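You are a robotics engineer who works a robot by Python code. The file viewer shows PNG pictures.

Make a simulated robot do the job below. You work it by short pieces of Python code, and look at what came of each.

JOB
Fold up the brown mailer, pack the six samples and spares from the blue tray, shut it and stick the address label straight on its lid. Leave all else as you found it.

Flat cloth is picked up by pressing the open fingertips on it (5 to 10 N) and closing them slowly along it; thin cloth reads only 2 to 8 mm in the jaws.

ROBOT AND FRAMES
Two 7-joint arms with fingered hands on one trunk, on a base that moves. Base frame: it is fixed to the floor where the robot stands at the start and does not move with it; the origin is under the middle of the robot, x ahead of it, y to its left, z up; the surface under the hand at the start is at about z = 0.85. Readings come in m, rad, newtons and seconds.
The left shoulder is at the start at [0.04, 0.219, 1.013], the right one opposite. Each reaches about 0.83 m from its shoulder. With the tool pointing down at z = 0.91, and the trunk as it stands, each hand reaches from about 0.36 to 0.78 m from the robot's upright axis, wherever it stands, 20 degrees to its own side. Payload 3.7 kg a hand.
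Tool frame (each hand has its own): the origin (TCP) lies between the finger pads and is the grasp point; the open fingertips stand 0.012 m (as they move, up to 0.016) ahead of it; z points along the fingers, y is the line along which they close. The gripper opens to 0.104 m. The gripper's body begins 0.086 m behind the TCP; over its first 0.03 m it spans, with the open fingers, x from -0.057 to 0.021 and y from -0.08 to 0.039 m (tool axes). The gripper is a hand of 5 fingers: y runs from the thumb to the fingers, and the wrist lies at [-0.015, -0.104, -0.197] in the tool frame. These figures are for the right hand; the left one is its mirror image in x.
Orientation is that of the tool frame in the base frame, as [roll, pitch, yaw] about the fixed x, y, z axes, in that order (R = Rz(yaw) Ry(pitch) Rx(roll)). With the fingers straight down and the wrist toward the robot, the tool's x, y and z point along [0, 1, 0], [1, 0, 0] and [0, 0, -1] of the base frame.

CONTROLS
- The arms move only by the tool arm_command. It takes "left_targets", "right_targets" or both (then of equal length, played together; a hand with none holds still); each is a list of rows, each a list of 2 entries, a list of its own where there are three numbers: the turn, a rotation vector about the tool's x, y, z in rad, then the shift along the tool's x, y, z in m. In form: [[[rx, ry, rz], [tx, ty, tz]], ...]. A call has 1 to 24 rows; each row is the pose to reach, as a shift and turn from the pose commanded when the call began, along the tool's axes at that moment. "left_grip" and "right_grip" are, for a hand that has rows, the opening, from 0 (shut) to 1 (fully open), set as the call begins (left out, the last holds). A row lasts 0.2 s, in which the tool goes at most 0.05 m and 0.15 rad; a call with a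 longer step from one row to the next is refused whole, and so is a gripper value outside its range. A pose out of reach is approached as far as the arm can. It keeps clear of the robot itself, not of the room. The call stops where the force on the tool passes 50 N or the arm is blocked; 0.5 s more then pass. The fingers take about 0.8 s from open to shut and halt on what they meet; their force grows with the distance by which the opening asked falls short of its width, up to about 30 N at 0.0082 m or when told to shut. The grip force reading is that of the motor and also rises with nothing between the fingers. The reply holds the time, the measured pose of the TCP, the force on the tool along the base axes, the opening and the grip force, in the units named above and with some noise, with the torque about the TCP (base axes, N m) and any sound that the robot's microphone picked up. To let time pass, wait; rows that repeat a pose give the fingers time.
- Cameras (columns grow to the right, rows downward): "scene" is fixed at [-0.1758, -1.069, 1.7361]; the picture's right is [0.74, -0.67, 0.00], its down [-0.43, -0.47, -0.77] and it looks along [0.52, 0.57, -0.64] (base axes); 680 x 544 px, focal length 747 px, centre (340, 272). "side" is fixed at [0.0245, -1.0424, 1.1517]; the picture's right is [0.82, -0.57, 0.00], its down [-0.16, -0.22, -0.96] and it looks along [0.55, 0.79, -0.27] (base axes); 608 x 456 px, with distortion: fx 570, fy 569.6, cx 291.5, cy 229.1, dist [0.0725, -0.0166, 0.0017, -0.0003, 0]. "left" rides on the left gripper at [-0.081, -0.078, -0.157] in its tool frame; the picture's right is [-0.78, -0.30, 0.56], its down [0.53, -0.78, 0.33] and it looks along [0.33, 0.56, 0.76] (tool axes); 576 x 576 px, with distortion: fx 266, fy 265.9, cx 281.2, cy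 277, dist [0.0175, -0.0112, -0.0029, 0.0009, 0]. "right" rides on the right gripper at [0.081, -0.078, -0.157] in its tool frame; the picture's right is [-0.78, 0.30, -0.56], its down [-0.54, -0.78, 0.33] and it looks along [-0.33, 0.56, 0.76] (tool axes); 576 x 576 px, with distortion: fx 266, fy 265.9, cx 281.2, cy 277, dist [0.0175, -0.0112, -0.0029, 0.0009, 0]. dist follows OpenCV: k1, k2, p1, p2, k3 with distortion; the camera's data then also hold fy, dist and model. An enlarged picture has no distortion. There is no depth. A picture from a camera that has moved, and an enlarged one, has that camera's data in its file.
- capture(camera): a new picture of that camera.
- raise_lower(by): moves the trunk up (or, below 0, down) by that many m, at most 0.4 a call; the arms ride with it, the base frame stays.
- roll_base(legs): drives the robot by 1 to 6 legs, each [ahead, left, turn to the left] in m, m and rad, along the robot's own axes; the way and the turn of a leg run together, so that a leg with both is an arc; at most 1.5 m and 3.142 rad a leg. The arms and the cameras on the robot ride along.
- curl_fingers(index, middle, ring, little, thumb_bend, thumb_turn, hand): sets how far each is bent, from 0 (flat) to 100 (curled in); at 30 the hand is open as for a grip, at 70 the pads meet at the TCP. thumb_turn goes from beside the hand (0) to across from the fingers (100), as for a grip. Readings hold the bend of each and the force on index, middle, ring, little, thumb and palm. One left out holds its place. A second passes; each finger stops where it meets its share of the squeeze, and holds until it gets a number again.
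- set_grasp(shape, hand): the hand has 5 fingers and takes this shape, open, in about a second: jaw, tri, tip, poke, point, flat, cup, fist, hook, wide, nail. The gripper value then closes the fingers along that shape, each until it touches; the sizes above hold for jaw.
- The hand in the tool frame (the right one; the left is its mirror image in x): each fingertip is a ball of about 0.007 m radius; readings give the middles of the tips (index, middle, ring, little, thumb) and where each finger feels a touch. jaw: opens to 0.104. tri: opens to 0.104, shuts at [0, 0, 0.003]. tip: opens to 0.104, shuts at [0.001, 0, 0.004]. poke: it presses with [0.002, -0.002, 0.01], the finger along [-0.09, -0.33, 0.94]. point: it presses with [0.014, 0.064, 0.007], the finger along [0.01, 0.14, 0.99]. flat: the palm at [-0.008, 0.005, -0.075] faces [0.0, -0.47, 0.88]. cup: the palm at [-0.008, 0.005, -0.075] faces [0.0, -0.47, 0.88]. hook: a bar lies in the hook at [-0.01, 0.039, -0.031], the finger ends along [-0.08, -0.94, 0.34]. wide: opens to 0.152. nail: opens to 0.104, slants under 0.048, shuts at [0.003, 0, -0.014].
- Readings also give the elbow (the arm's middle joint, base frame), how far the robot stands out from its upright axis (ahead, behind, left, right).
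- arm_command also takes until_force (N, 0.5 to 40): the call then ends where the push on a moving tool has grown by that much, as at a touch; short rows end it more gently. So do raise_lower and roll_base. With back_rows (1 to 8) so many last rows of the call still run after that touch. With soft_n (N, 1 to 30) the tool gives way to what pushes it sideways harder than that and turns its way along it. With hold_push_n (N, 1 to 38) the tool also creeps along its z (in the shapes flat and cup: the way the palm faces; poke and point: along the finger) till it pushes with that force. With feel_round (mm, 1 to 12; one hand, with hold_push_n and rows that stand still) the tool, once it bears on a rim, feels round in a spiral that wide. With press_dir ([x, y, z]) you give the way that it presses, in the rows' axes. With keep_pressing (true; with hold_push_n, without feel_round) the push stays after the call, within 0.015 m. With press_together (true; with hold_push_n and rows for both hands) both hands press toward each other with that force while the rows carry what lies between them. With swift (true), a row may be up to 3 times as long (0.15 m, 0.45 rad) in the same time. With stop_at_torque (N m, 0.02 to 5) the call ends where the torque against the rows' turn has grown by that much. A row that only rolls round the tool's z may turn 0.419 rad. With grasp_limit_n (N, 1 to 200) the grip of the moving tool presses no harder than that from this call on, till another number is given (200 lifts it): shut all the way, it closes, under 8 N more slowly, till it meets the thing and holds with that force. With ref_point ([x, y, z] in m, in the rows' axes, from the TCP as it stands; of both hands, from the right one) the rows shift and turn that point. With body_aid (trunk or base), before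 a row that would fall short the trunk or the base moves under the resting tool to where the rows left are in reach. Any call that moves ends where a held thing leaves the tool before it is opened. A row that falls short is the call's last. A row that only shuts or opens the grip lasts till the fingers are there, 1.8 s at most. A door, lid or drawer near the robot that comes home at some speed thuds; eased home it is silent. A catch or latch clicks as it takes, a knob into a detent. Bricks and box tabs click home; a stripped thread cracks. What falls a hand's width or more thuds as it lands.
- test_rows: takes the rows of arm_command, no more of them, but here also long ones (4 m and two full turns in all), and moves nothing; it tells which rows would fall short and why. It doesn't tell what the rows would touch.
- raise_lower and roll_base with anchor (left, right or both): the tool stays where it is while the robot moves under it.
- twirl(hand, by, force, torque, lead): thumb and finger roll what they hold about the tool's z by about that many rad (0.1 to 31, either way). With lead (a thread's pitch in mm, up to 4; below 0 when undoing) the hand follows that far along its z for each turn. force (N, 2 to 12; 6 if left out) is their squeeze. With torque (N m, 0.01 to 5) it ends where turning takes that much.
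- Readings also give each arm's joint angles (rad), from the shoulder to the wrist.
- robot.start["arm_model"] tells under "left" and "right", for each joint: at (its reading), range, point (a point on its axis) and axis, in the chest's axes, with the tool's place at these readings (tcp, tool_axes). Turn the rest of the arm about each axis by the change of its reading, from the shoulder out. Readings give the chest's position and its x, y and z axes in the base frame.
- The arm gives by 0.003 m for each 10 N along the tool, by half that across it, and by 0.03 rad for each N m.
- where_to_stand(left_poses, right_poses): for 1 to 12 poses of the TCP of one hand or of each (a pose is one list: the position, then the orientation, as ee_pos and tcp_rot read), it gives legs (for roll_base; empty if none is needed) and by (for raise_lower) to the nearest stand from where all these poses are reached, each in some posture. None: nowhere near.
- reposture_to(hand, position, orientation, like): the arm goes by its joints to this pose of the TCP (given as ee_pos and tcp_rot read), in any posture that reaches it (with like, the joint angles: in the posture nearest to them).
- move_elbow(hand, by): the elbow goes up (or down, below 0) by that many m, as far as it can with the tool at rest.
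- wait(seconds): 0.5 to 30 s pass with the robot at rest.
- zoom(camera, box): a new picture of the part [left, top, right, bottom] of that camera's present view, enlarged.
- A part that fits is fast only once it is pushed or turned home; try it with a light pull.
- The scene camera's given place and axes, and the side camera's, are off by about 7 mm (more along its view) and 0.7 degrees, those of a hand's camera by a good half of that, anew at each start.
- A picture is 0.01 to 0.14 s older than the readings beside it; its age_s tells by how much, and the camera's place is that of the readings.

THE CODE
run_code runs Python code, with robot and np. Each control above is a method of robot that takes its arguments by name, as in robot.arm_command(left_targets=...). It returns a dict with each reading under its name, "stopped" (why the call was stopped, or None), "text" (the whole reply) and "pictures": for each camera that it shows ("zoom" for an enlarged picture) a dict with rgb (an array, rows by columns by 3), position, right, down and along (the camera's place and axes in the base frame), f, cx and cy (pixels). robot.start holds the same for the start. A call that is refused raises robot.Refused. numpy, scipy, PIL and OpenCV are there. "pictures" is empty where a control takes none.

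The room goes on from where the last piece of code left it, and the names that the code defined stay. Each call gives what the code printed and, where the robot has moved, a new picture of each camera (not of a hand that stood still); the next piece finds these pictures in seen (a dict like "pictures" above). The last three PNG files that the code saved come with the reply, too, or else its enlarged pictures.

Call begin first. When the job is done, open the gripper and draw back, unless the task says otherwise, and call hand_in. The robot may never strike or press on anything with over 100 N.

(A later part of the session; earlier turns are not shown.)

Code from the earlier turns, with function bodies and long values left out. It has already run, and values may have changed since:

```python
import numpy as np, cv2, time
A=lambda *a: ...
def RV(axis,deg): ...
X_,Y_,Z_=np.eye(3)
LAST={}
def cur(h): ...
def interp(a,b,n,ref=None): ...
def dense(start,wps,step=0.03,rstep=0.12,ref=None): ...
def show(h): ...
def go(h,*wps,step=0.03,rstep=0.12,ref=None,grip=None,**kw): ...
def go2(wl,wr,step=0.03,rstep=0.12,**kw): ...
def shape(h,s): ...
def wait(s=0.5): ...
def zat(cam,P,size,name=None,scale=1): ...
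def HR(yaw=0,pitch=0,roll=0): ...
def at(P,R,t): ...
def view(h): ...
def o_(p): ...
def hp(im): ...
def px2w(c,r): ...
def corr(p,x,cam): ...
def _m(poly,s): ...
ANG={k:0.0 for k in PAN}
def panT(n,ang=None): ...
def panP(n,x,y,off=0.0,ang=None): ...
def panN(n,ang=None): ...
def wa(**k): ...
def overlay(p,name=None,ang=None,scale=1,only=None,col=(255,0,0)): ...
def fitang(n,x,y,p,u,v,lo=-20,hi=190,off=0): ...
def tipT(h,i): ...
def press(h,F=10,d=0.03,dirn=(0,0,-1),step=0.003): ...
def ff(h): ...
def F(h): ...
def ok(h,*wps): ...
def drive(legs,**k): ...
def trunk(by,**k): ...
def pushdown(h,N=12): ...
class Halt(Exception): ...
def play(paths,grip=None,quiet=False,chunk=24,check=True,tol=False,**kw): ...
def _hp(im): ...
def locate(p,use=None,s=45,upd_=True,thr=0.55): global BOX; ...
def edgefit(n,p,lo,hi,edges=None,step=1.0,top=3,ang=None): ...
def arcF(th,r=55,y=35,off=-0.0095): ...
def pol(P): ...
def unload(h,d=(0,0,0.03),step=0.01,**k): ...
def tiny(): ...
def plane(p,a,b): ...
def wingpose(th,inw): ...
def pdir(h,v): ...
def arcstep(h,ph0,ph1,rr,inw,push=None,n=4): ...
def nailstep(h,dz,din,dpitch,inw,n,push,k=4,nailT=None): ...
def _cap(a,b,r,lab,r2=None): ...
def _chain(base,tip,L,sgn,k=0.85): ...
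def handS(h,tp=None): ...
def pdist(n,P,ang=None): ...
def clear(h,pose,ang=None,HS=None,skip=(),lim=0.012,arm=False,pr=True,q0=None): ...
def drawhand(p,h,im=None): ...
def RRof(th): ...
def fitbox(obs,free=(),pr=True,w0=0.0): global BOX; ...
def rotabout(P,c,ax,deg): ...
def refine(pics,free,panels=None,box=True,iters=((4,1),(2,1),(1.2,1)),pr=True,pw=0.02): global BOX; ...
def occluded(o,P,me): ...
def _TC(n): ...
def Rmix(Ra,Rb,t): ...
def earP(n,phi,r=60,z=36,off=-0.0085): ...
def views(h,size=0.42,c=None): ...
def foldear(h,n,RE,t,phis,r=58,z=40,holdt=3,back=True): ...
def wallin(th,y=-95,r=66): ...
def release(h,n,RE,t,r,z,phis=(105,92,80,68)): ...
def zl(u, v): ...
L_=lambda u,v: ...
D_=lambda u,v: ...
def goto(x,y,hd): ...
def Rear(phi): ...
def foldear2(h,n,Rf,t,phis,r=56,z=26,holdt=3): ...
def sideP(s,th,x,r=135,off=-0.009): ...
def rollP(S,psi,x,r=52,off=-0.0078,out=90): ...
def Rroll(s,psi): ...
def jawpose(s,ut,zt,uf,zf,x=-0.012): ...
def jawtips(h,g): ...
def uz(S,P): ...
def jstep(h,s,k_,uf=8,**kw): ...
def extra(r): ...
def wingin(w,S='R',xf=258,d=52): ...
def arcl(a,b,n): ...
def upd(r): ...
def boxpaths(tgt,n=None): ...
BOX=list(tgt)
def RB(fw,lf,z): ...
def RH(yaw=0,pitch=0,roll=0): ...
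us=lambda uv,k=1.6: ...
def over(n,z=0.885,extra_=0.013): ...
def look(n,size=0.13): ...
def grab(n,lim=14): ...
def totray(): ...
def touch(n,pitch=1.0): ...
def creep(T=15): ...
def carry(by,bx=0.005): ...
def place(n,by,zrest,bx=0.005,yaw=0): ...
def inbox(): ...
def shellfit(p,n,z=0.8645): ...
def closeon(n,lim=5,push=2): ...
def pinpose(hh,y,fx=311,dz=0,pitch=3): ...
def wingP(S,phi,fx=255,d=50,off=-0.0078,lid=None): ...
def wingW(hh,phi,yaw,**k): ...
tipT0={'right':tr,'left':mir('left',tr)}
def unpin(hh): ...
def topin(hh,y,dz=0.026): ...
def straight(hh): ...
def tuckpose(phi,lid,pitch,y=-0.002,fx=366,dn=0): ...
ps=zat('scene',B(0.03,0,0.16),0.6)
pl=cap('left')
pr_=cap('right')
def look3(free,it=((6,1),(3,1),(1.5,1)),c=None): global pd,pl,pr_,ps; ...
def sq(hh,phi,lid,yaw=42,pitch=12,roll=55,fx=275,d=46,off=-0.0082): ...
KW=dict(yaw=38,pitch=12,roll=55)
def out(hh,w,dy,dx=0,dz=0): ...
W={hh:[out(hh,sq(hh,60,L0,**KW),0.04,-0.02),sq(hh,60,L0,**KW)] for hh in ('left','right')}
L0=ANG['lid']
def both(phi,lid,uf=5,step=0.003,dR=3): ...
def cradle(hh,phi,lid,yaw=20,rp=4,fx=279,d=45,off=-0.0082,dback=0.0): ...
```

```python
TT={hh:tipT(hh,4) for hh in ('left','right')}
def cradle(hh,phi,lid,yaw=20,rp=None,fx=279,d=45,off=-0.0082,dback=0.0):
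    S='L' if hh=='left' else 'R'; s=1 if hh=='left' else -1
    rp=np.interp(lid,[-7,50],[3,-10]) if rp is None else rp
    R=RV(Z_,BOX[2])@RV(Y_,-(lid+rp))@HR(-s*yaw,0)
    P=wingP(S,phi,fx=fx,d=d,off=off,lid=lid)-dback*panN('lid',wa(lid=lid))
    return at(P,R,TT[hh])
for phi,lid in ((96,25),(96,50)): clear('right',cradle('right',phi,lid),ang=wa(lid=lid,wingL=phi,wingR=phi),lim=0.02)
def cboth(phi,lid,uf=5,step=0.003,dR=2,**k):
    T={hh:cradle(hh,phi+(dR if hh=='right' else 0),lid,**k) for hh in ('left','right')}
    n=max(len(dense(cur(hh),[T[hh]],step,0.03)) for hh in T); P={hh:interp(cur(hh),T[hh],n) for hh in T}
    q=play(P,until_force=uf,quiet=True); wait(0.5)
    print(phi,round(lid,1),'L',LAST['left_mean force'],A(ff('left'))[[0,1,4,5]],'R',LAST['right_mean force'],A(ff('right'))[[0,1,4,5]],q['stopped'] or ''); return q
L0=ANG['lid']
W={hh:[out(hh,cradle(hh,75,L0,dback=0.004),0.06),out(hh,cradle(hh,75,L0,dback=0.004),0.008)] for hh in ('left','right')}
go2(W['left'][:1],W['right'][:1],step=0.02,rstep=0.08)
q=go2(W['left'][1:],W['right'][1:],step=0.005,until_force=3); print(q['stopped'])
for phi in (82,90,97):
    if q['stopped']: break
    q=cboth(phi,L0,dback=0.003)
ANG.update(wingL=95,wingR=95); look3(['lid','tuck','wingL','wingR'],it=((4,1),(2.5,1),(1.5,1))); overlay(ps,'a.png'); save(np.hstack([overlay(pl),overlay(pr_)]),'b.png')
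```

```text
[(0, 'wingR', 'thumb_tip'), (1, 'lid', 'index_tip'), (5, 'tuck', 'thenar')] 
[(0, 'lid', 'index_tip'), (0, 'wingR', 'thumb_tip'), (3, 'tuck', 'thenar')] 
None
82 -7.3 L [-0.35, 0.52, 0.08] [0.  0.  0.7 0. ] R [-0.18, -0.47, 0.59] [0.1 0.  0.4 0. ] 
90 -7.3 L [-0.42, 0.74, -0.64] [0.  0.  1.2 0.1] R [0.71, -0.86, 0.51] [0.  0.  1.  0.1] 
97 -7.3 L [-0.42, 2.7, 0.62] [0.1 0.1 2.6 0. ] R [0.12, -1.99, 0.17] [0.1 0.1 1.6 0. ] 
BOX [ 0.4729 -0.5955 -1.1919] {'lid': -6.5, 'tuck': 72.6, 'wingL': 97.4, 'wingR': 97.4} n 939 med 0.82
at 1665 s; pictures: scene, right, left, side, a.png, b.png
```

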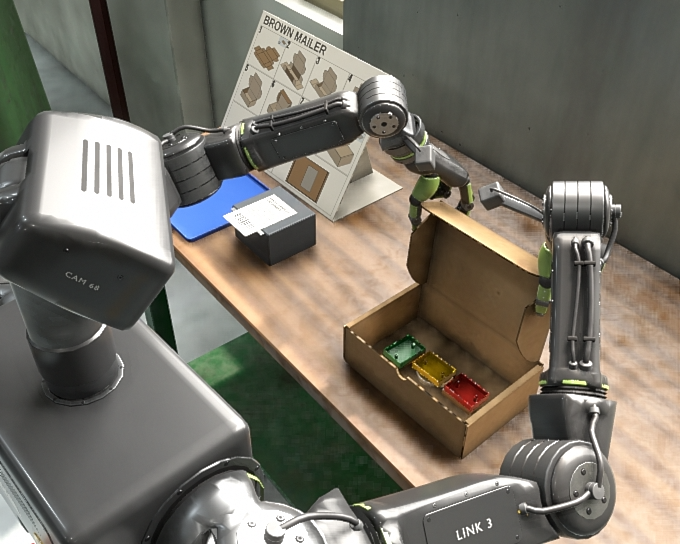

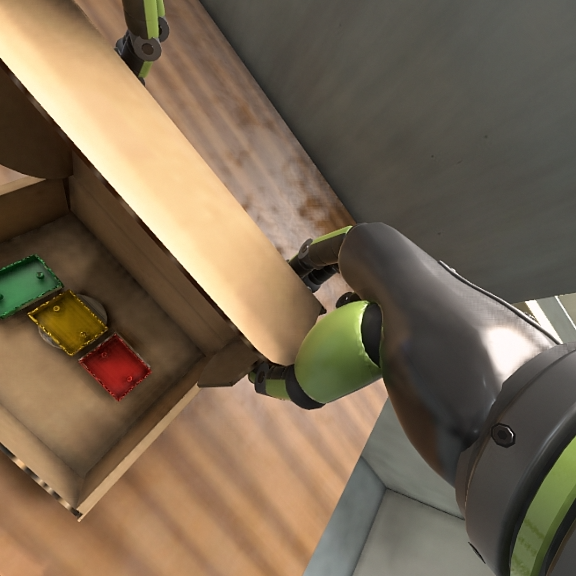

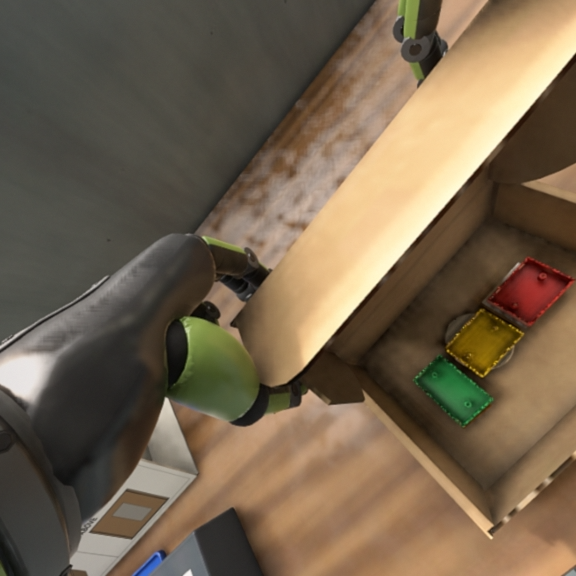

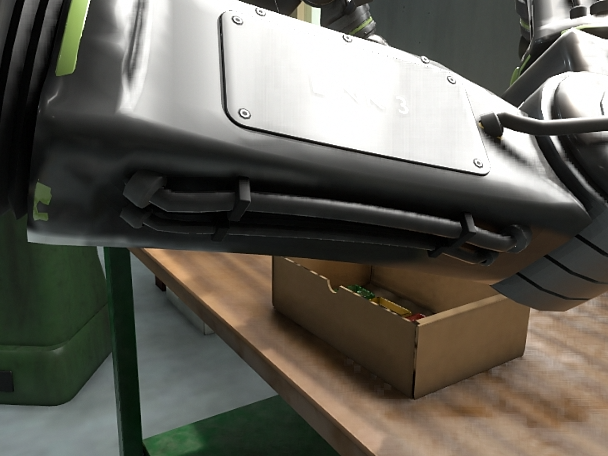

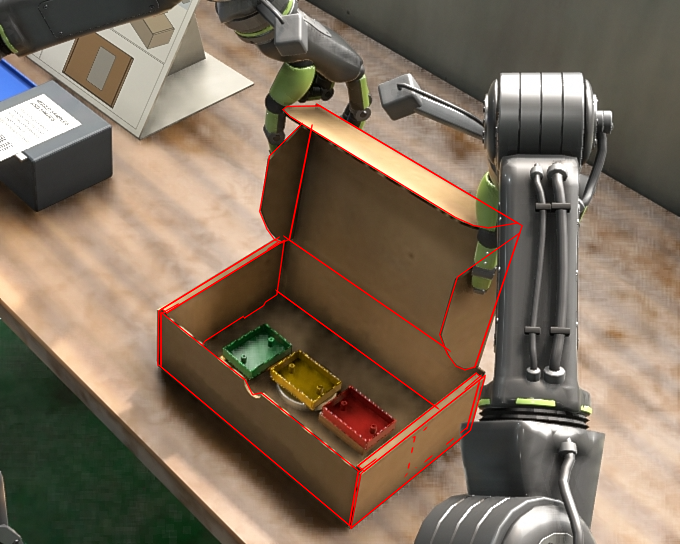

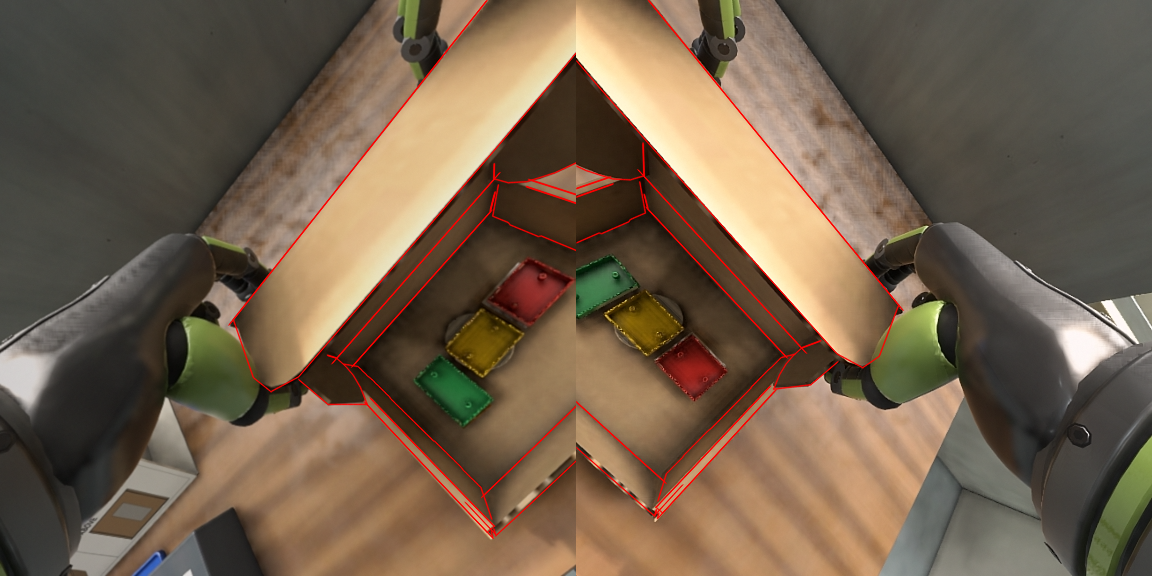

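```python
for lid in (-5,0,6,12,18,25):
    q=cboth(96.5,lid,dback=0.0)
    if q['stopped']: break
ANG.update(lid=lid-1); look3(['lid','tuck','wingL','wingR'],it=((7,1),(4,1),(2.5,1),(1.5,1))); overlay(ps,'a.png'); save(np.hstack([overlay(pl),overlay(pr_)]),'b.png')
```

```text
96.5 -5 L [0.47, 1.72, -0.55] [0.  0.  1.3 0. ] R [-0.08, -1.76, 0.33] [0.1 0.  1.7 0. ] 
96.5 0 L [0.12, 1.87, 0.6] [0.  0.  1.8 0. ] R [-0.07, -0.7, 0.46] [0.  0.  1.4 0. ] 
96.5 6 L [-0.07, 1.28, 0.57] [0.  0.1 1.4 0. ] R [0.46, -1.06, 0.44] [0.2 0.1 1.2 0. ] 
96.5 12 L [-0.82, 1.88, 0.96] [0.1 0.  2.2 0. ] R [0.54, -1.74, 0.89] [1.1 0.1 1.1 0. ] 
96.5 18 L [-0.35, 1.56, 0.55] [0.1 0.  1.6 0. ] R [1.48, -1.29, 2.01] [2.1 0.  1.7 0. ] 
96.5 25 L [1.35, 2.26, 0.85] [1.2 0.  2.2 0.1] R [1.37, -1.79, 1.65] [3.1 0.  2.7 0. ] 
BOX [ 0.4711 -0.5948 -1.1618] {'lid': 23.0, 'tuck': 70.9, 'wingL': 93.8, 'wingR': 95.3} n 761 med 0.58
at 1677 s; pictures: scene, right, left, side, a.png, b.png
```

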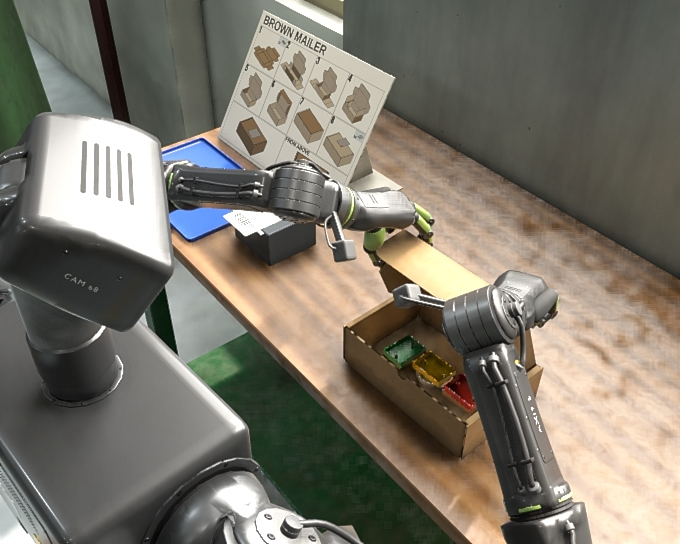

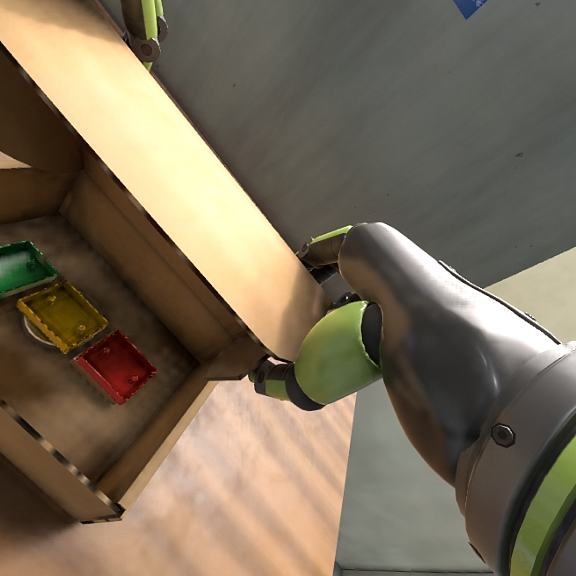

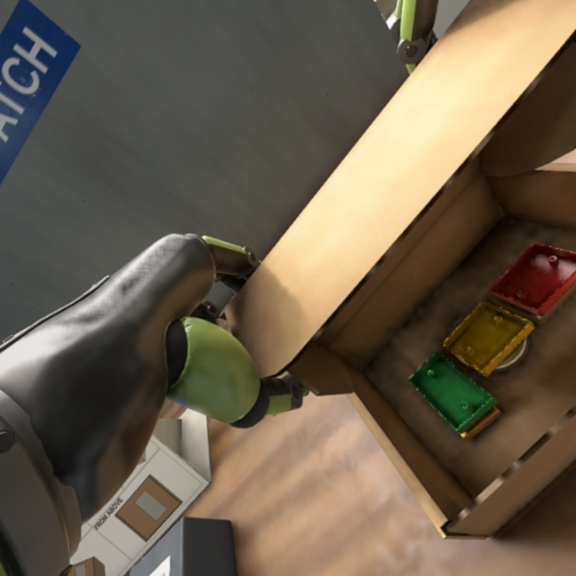

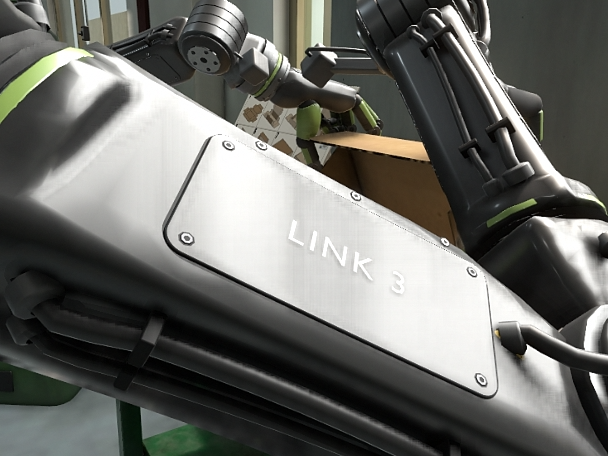

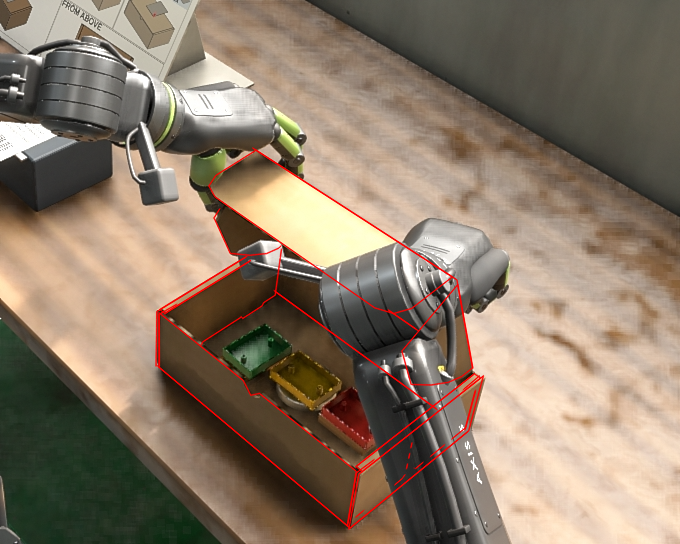

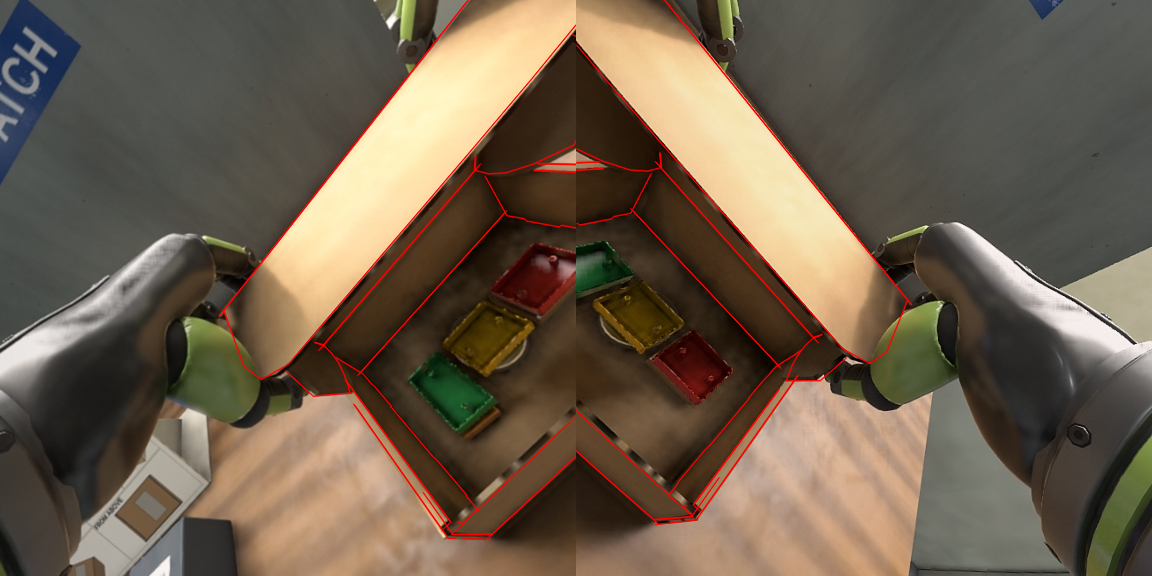

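```python
for lid in (30,36,42):
    q=cboth(97,lid,dback=0.0)
    if q['stopped']: break
ANG.update(lid=lid-1); look3(['lid','tuck','wingL','wingR'],it=((5,1),(2.5,1),(1.5,1)))
print(LAST['left_elbow'],LAST['right_elbow'],LAST['left_joint angles'],LAST['right_joint angles'])
if not q['stopped']:
    for lid in (47,52):
        q=cboth(96,lid,dback=0.0)
        if q['stopped']: break
    ANG.update(lid=lid-1); look3(['lid','tuck','wingL','wingR'],it=((5,1),(2.5,1),(1.5,1)))
overlay(ps,'a.png'); save(np.hstack([overlay(pl),overlay(pr_)]),'b.png'); print(LAST['left_elbow'],LAST['right_elbow'])
```

```text
97 30 L [2.0, 2.45, 1.63] [3.1 0.1 2.6 0. ] R [0.11, -3.99, 2.3] [4.  0.  3.7 0.1] 
97 36 L [0.55, 3.07, 2.07] [3.1 0.  3.3 0. ] R [-0.1, -4.58, 3.14] [4.1 0.  4.9 0.1] 
97 42 L [1.18, 2.5, 3.15] [4.2 0.  2.2 0.1] R [-1.57, -4.29, 3.31] [3.9 0.  4.4 0. ] 
BOX [ 0.4702 -0.5956 -2.0782] {'lid': 40.2, 'tuck': 69.4, 'wingL': 93.5, 'wingR': 94.9} n 684 med 0.8
[0.1849, -0.1551, 1.076] [0.1678, -0.9895, 0.9813] [1.126, 0.82, -1.25, 2.22, 0.216, -1.18, 1.016] [0.745, 0.625, -0.819, 2.25, 0.129, -1.332, 0.702]
96 47 L [-0.96, 1.99, 2.31] [2.2 0.  3.3 0. ] R [0.06, -3.64, 2.41] [4.8 0.  5.8 0. ] 
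96 52 L [0.55, 2.09, 1.72] [1.8 0.  2.8 0.1] R [-0.68, -3.2, 2.65] [5.2 0.1 6.2 0. ] 
BOX [ 0.4696 -0.5956 -2.0172] {'lid': 50.8, 'tuck': 67.4, 'wingL': 98.3, 'wingR': 98.2} n 727 med 0.67
[0.1629, -0.1504, 1.0516] [0.1342, -0.9919, 0.9589]
at 1687 s; pictures: scene, right, left, side, a.png, b.png
```

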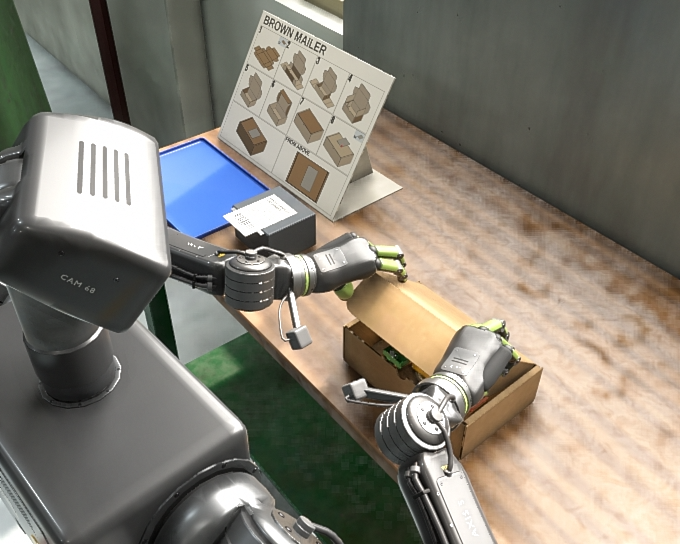

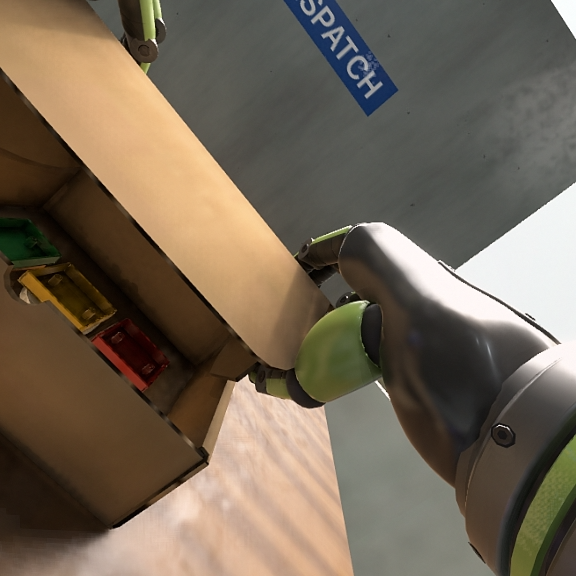

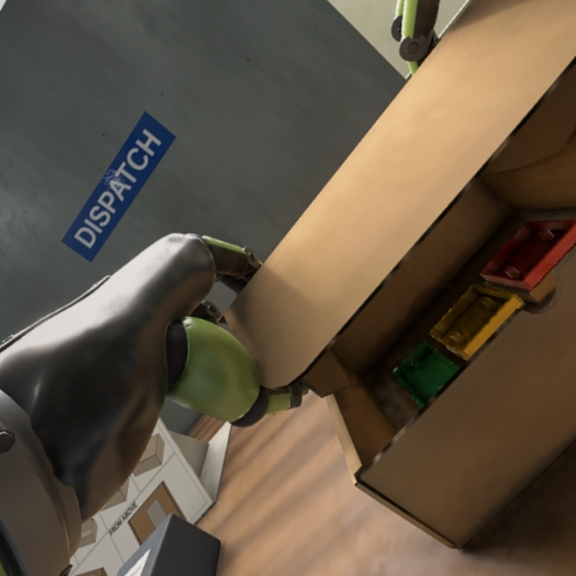

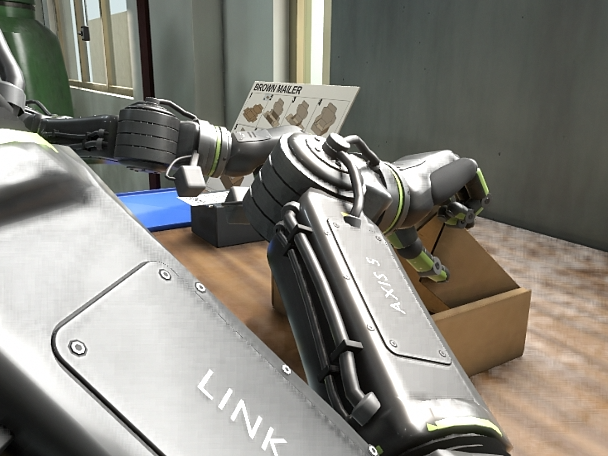

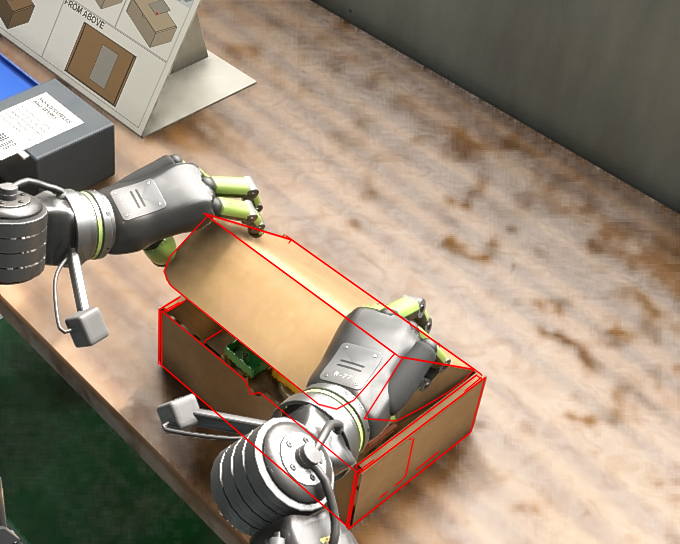

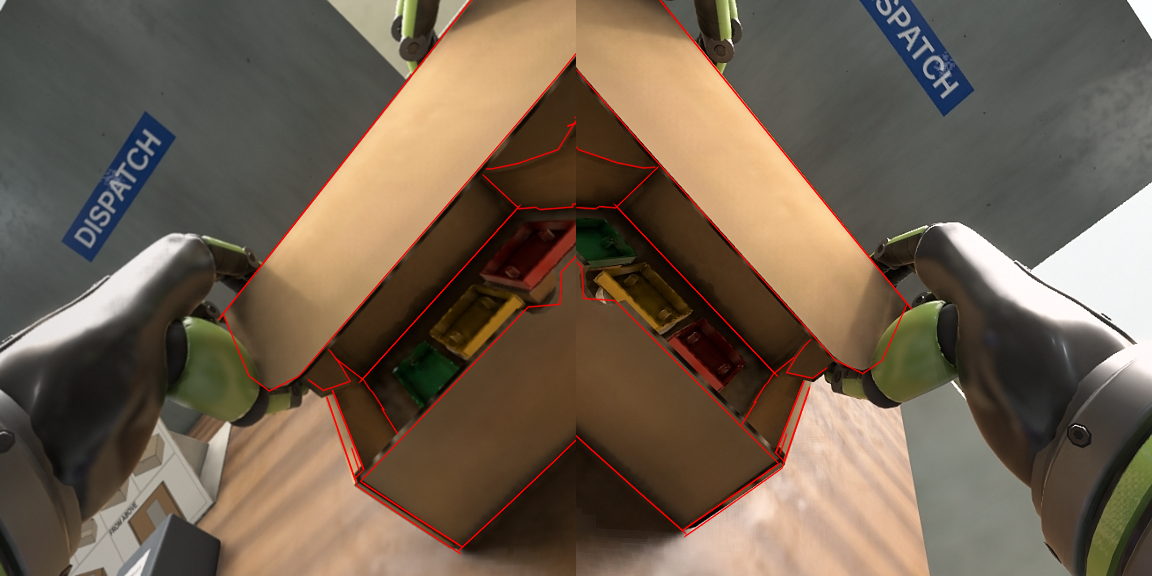

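```python
q=go('right',cradle('right',86,50,dback=0.003),out('right',cradle('right',80,50,dback=0.007),0.02),out('right',cradle('right',80,50,dback=0.007),0.07,0,0.02),step=0.004,until_force=6); print(q['stopped']); show('left')
q=go('left',cradle('left',85,50,dback=0.0),cradle('left',80,44,dback=0.0),cradle('left',78,36,dback=0.0),cradle('left',76,28,dback=0.002),step=0.004,rstep=0.04,until_force=6); print(q['stopped']); show('left')
q=go('left',out('left',cur('left'),0.07,0,0.01),step=0.005,until_force=4); print(q['stopped'])
go2([(B(-0.02,0.23,0.19),BR(-45,20))],[(B(-0.02,-0.23,0.20),BR(40,15))],step=0.02,rstep=0.08)
ps=zat('scene',B(0,0,0.12),0.6)
best=None
ANG.update(wingL=90,wingR=90,tuck=70,lid=35)
look3(['lid','tuck'],it=((14,1),(9,1),(5,1),(2.5,1),(1.5,1))); overlay(ps,'a.png'); save(np.hstack([overlay(pl),overlay(pr_)]),'b.png')
```

```text
None
left p [ 0.4524 -0.4869  0.9886] rpy [139.9 -13.3  72.5] F [0.4, 1.0, 0.8] gap 0.0477 ff [1.3, 0.0, 0.0, 0.1, 1.7, 0.0] q [ 1.    0.85 -1.3   2.26 -0.1  -1.12  1.11]
None
left p [ 0.49   -0.4708  1.0294] rpy [158.5  -7.4  69.2] F [-0.7, -0.2, 0.0] gap 0.0457 ff [0.0, 0.0, 0.0, 0.0, 0.0, 0.0] q [ 1.3   0.81 -1.21  2.04  0.64 -1.15  0.83]
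None
BOX [ 0.4705 -0.5953 -1.186 ] {'lid': 36.2, 'tuck': 82.4} n 743 med 1.16
at 1703 s; pictures: scene, right, left, side, a.png, b.png
```

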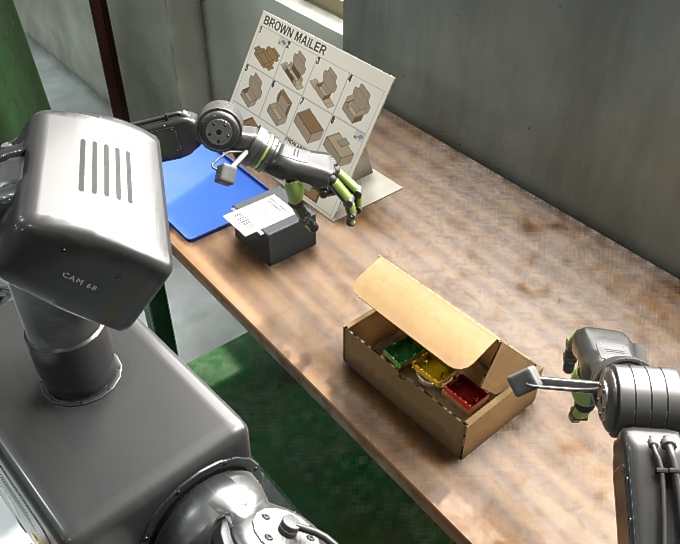

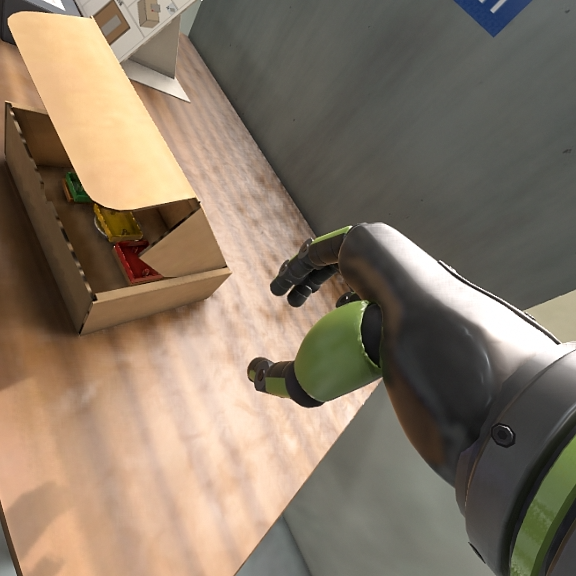

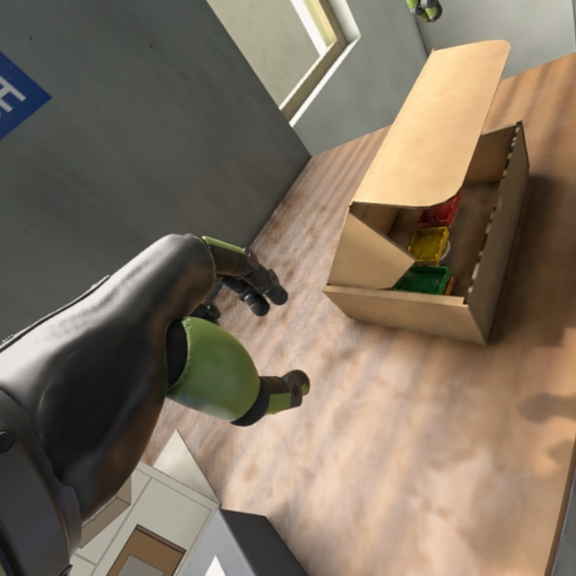

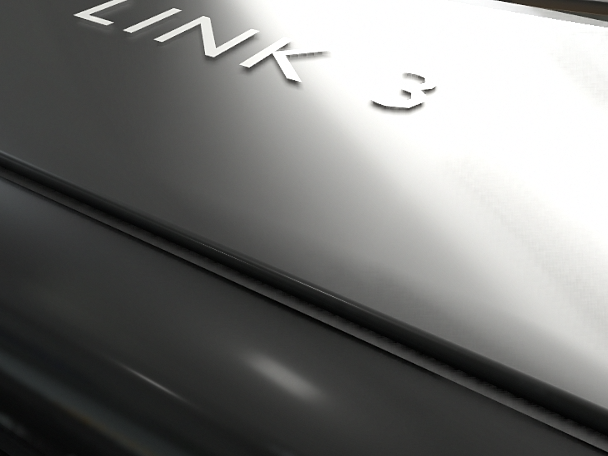

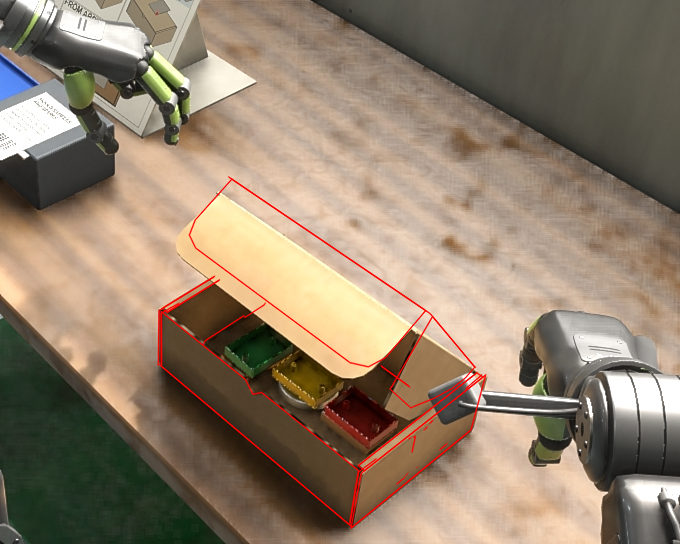

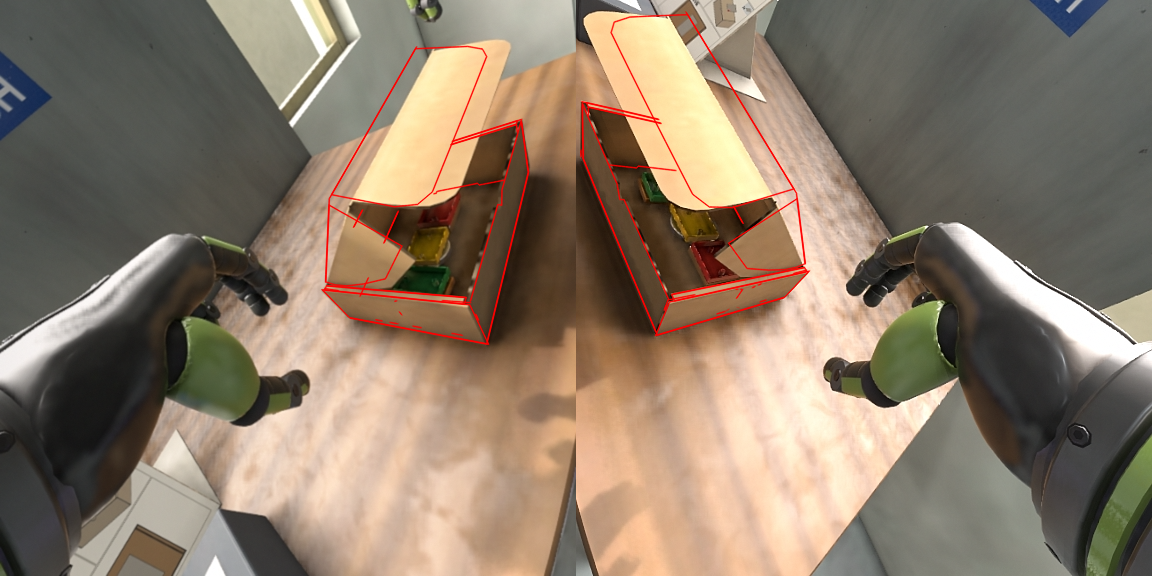

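```python
ANG.update(lid=46,tuck=67); look3(['lid','tuck'],it=((5,1),(2.5,1),(1.5,1))); save(np.hstack([overlay(pl),overlay(pr_)]),'b.png')
def clos(lid,phi,pitch,b=42,y=0.0,tgap=0.0,fgap=0.0,gmax=0.118):
    """thumb ball on the tuck at b from its crease; finger balls on the lid along the closing line"""
    a=wa(lid=lid,tuck=phi); T=panP('tuck',316.5+b,y*1000,-(0.0085+tgap),a); R=BR(0,pitch); u=R[:,1]
    n=-panN('lid',a); P0=panP('lid',250,0,-(0.0078+fgap),a); g=((P0-T)@n)/(u@n)
    gg=min(g,gmax); Fg=T+u*gg
    return ((T+Fg)/2-R@A(0,0,0.0035),R),float(np.clip((gg-0.0135)/0.104,0,1)),g
def tritips(g):
    y=0.007+0.052*g; return np.array([[0.0088,y,0.004],[-0.0088,y,0.004],[-0.0246,-0.007,-0.055],[-0.0365,-0.009,-0.062],[0,-y,0.003]])
for lid,phi,pt,tg,fg in ((46,67,-10,0.012,0.006),(46,67,0,0.01,0.004),(52,67,0,0.006,0),(58,67,0,0.002,0),(58,67,-4,0.002,0),(59,78,5,0,0),(59,90,11,0,0),(59,104,18,0,0),(64,104,22,0,0),(70,102,26,0,0)):
    w,g,d=clos(lid,phi,pt,tgap=tg,fgap=fg); print((lid,phi,pt),'g',round(g,2),round(d,3),toB(w[0]).round(3),'tip',toB(panP('tuck',386,0,0,wa(lid=lid,tuck=phi)))[[0,2]].round(3),end=' '); clear('right',w,ang=wa(lid=lid,tuck=phi),HS=handS('right',tritips(g)),lim=0.014,arm=True)
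```

```text
BOX [ 0.4702 -0.5953 -1.3372] {'lid': 42.5, 'tuck': 67.0} n 949 med 0.74
(46, 67, -10) g 0.63 0.079 [-0.039  0.     0.187] tip [-0.096  0.161] [(5, 'lid', 'middle_tip'), (12, 'tuck', 'thumb_tip')] ikerr 0.0000 q [ 1.4   0.22 -1.1   1.66  0.95 -1.88  1.22]
(46, 67, 0) g 0.47 0.062 [-0.047  0.     0.193] tip [-0.096  0.161] [(3, 'lid', 'middle_tip'), (10, 'tuck', 'index_tip')] ikerr 0.0001 q [ 1.34  0.23 -1.08  1.84  0.76 -1.93  1.26]
(52, 67, 0) g 0.51 0.066 [-0.054 -0.     0.172] tip [-0.104  0.142] [(-1, 'lid', 'index_tip'), (6, 'tuck', 'thumb_tip')] ikerr 0.0001 q [ 1.28  0.24 -1.09  1.88  0.7  -1.93  1.27]
(58, 67, 0) g 0.64 0.08 [-0.053  0.     0.15 ] tip [-0.109  0.123] [(-1, 'lid', 'middle_tip'), (2, 'tuck', 'thumb_tip')] ikerr 0.0001 q [ 1.22  0.24 -1.1   1.88  0.65 -1.91  1.26]
(58, 67, -4) g 0.74 0.09 [-0.048 -0.     0.147] tip [-0.109  0.123] [(-1, 'lid', 'middle_tip'), (2, 'tuck', 'thumb_tip')] ikerr 0.0001 q [ 1.25  0.24 -1.1   1.81  0.73 -1.88  1.25]
(59, 78, 5) g 0.64 0.08 [-0.049  0.     0.142] tip [-0.101  0.109] [(-1, 'lid', 'index_tip'), (0, 'tuck', 'thumb_tip')] ikerr 0.0001 q [ 1.16  0.24 -1.1   1.93  0.5  -1.9   1.24]
(59, 90, 11) g 0.59 0.074 [-0.047  0.     0.139] tip [-0.09  0.1 ] [(-1, 'lid', 'index_tip'), (0, 'tuck', 'thumb_tip')] ikerr 0.0001 q [ 1.09  0.24 -1.11  1.99  0.34 -1.89  1.22]
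(59, 104, 18) g 0.51 0.067 [-0.044 -0.     0.136] tip [-0.074  0.094] [(-1, 'lid', 'ring'), (0, 'tuck', 'ring')] ikerr 0.0001 q [ 1.01  0.24 -1.12  2.04  0.15 -1.86  1.18]
(64, 104, 22) g 0.53 0.068 [-0.047  0.     0.125] tip [-0.075  0.08 ] [(-1, 'lid', 'ring'), (0, 'tuck', 'ring')] ikerr 0.0001 q [ 0.93  0.24 -1.14  2.07 -0.   -1.84  1.17]
(70, 102, 26) g 0.55 0.07 [-0.051  0.     0.111] tip [-0.077  0.064] [(-1, 'lid', 'ring'), (0, 'tuck', 'thumb_tip'), (11, 'front', 'thumb_tip')] ikerr 0.0001 q [ 0.84  0.24 -1.16  2.09 -0.16 -1.79  1.15]
at 1703 s; pictures: b.png
```

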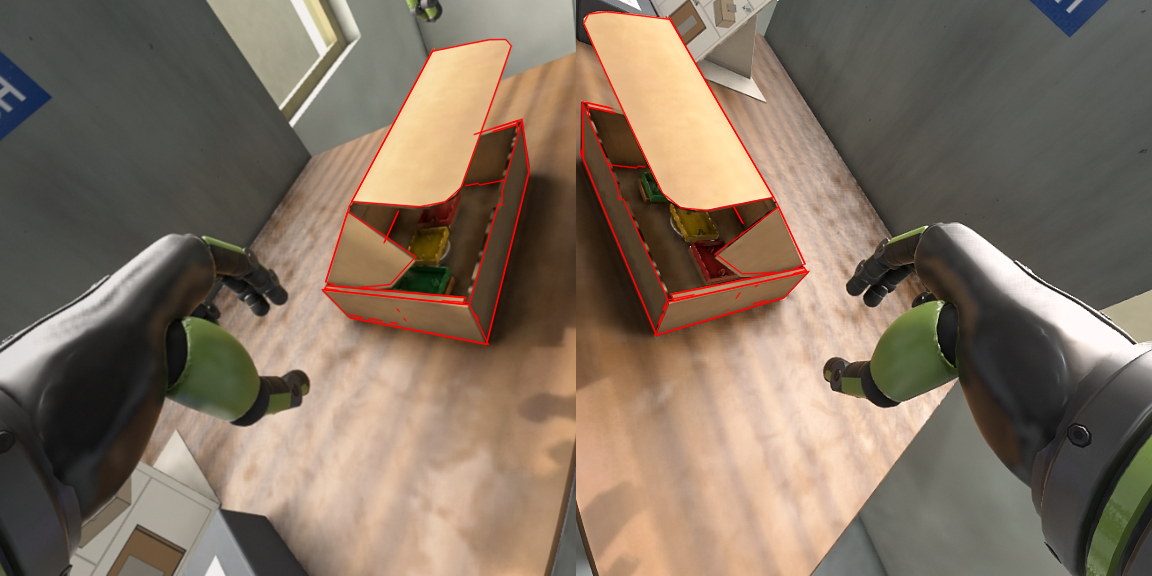

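```python
def clos2(lid,phi,a=40,b=42,y=0.002,tgap=0.0,fgap=0.0,pitch=None,d=None):
    an=wa(lid=lid,tuck=phi); T=panP('tuck',316.5+b,y*1000,-(0.0085+tgap),an); Fg=panP('lid',316.5-a,y*1000,-(0.0078+fgap),an)
    v=toB(Fg)-toB(T); dd=np.linalg.norm(v) if d is None else d; pt=np.degrees(np.arctan2(v[2],v[0])) if pitch is None else pitch; R=BR(0,pt)
    return (Fg-R@A(0,dd/2,0.004),R),float(np.clip((dd-0.0135)/0.104,0,1)),pt
for lid,phi in ((57,67),(58,77),(58,87),(58,96),(58,105),(64,105),(70,103)):
    w,g,pt=clos2(lid,phi); print((lid,phi),round(g,3),round(pt,1),end=' '); clear('right',w,ang=wa(lid=lid,tuck=phi),HS=handS('right',jawtips('right',g)),lim=0.012,arm=True)
go('left',(B(-0.045,0.20,0.12),BR(-62,25)),step=0.02)
shape('right','jaw')
w,g,pt=clos2(57,67,tgap=0.003); d0=g*0.104+0.0135; print(g,pt)
go('right',(B(-0.03,-0.16,0.26),BR(25,8)),(B(-0.035,0.0,0.245),BR(0,5)),grip=g,step=0.025,rstep=0.08)
q=go('right',clos2(42.5,67,fgap=0.008,pitch=2,d=d0)[0],step=0.005,until_force=3); print(q['stopped'])
for lid in (43,48,53,57):
    q=go('right',clos2(lid,67,pitch=np.interp(lid,[43,57],[2,pt]),d=d0)[0],step=0.003,rstep=0.03,until_force=6,quiet=True); wait(0.5); print(lid,LAST['right_mean force'],ff('right'),q['stopped'] or '')
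    if q['stopped']: break
ANG['lid']=lid-1; look3(['lid','tuck'],it=((5,1),(2.5,1),(1.5,1))); save(np.hstack([overlay(pl),overlay(pr_)]),'b.png'); overlay(ps,'a.png')
```

```text
(57, 67) 0.614 0.9 [(0, 'lid', 'middle_tip'), (1, 'tuck', 'thumb_tip')] ikerr 0.0001 q [ 1.22  0.23 -1.1   1.88  0.63 -1.91  1.26]
(58, 77) 0.585 7.0 [(0, 'lid', 'middle_tip'), (1, 'tuck', 'thumb_tip')] ikerr 0.0001 q [ 1.15  0.23 -1.1   1.96  0.46 -1.92  1.24]
(58, 87) 0.55 12.2 [(0, 'lid', 'middle_tip'), (1, 'tuck', 'thumb_tip')] ikerr 0.0001 q [ 1.09  0.23 -1.11  2.    0.32 -1.91  1.22]
(58, 96) 0.514 16.9 [(0, 'lid', 'middle_tip'), (1, 'tuck', 'thumb_tip')] ikerr 0.0001 q [ 1.04  0.23 -1.12  2.04  0.19 -1.89  1.2 ]
(58, 105) 0.475 21.6 [(0, 'lid', 'middle_tip'), (1, 'tuck', 'thumb_tip')] ikerr 0.0001 q [ 0.99  0.23 -1.13  2.06  0.06 -1.86  1.17]
(64, 105) 0.475 27.6 [(0, 'lid', 'middle_tip'), (1, 'tuck', 'thumb_tip')] ikerr 0.0001 q [ 0.87  0.23 -1.16  2.11 -0.16 -1.81  1.14]
(70, 103) 0.484 32.5 [(0, 'lid', 'middle_tip'), (1, 'tuck', 'thumb_tip'), (11, 'front', 'thumb_tip')] ikerr 0.0001 q [ 0.77  0.24 -1.18  2.12 -0.34 -1.74  1.13]
0.6303447877509338 -0.9362462880920438
None
43 [-0.56, 0.22, 0.99] [0.0, 0.1, 0.0, 0.0, 1.1, 0.0] 
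48 [-0.39, -0.79, 0.76] [0.2, 0.2, 0.0, 0.0, 0.7, 0.0] 
53 [1.62, 0.24, 1.34] [0.8, 0.9, 0.4, 0.0, 0.6, 0.0] 
57 [0.55, -0.3, 0.54] [0.5, 0.4, 0.1, 0.0, 0.0, 0.0] 
BOX [ 0.4703 -0.5957 -1.0421] {'lid': 55.9, 'tuck': 68.4} n 883 med 0.97
at 1719 s; pictures: scene, right, left, side, b.png, a.png
```

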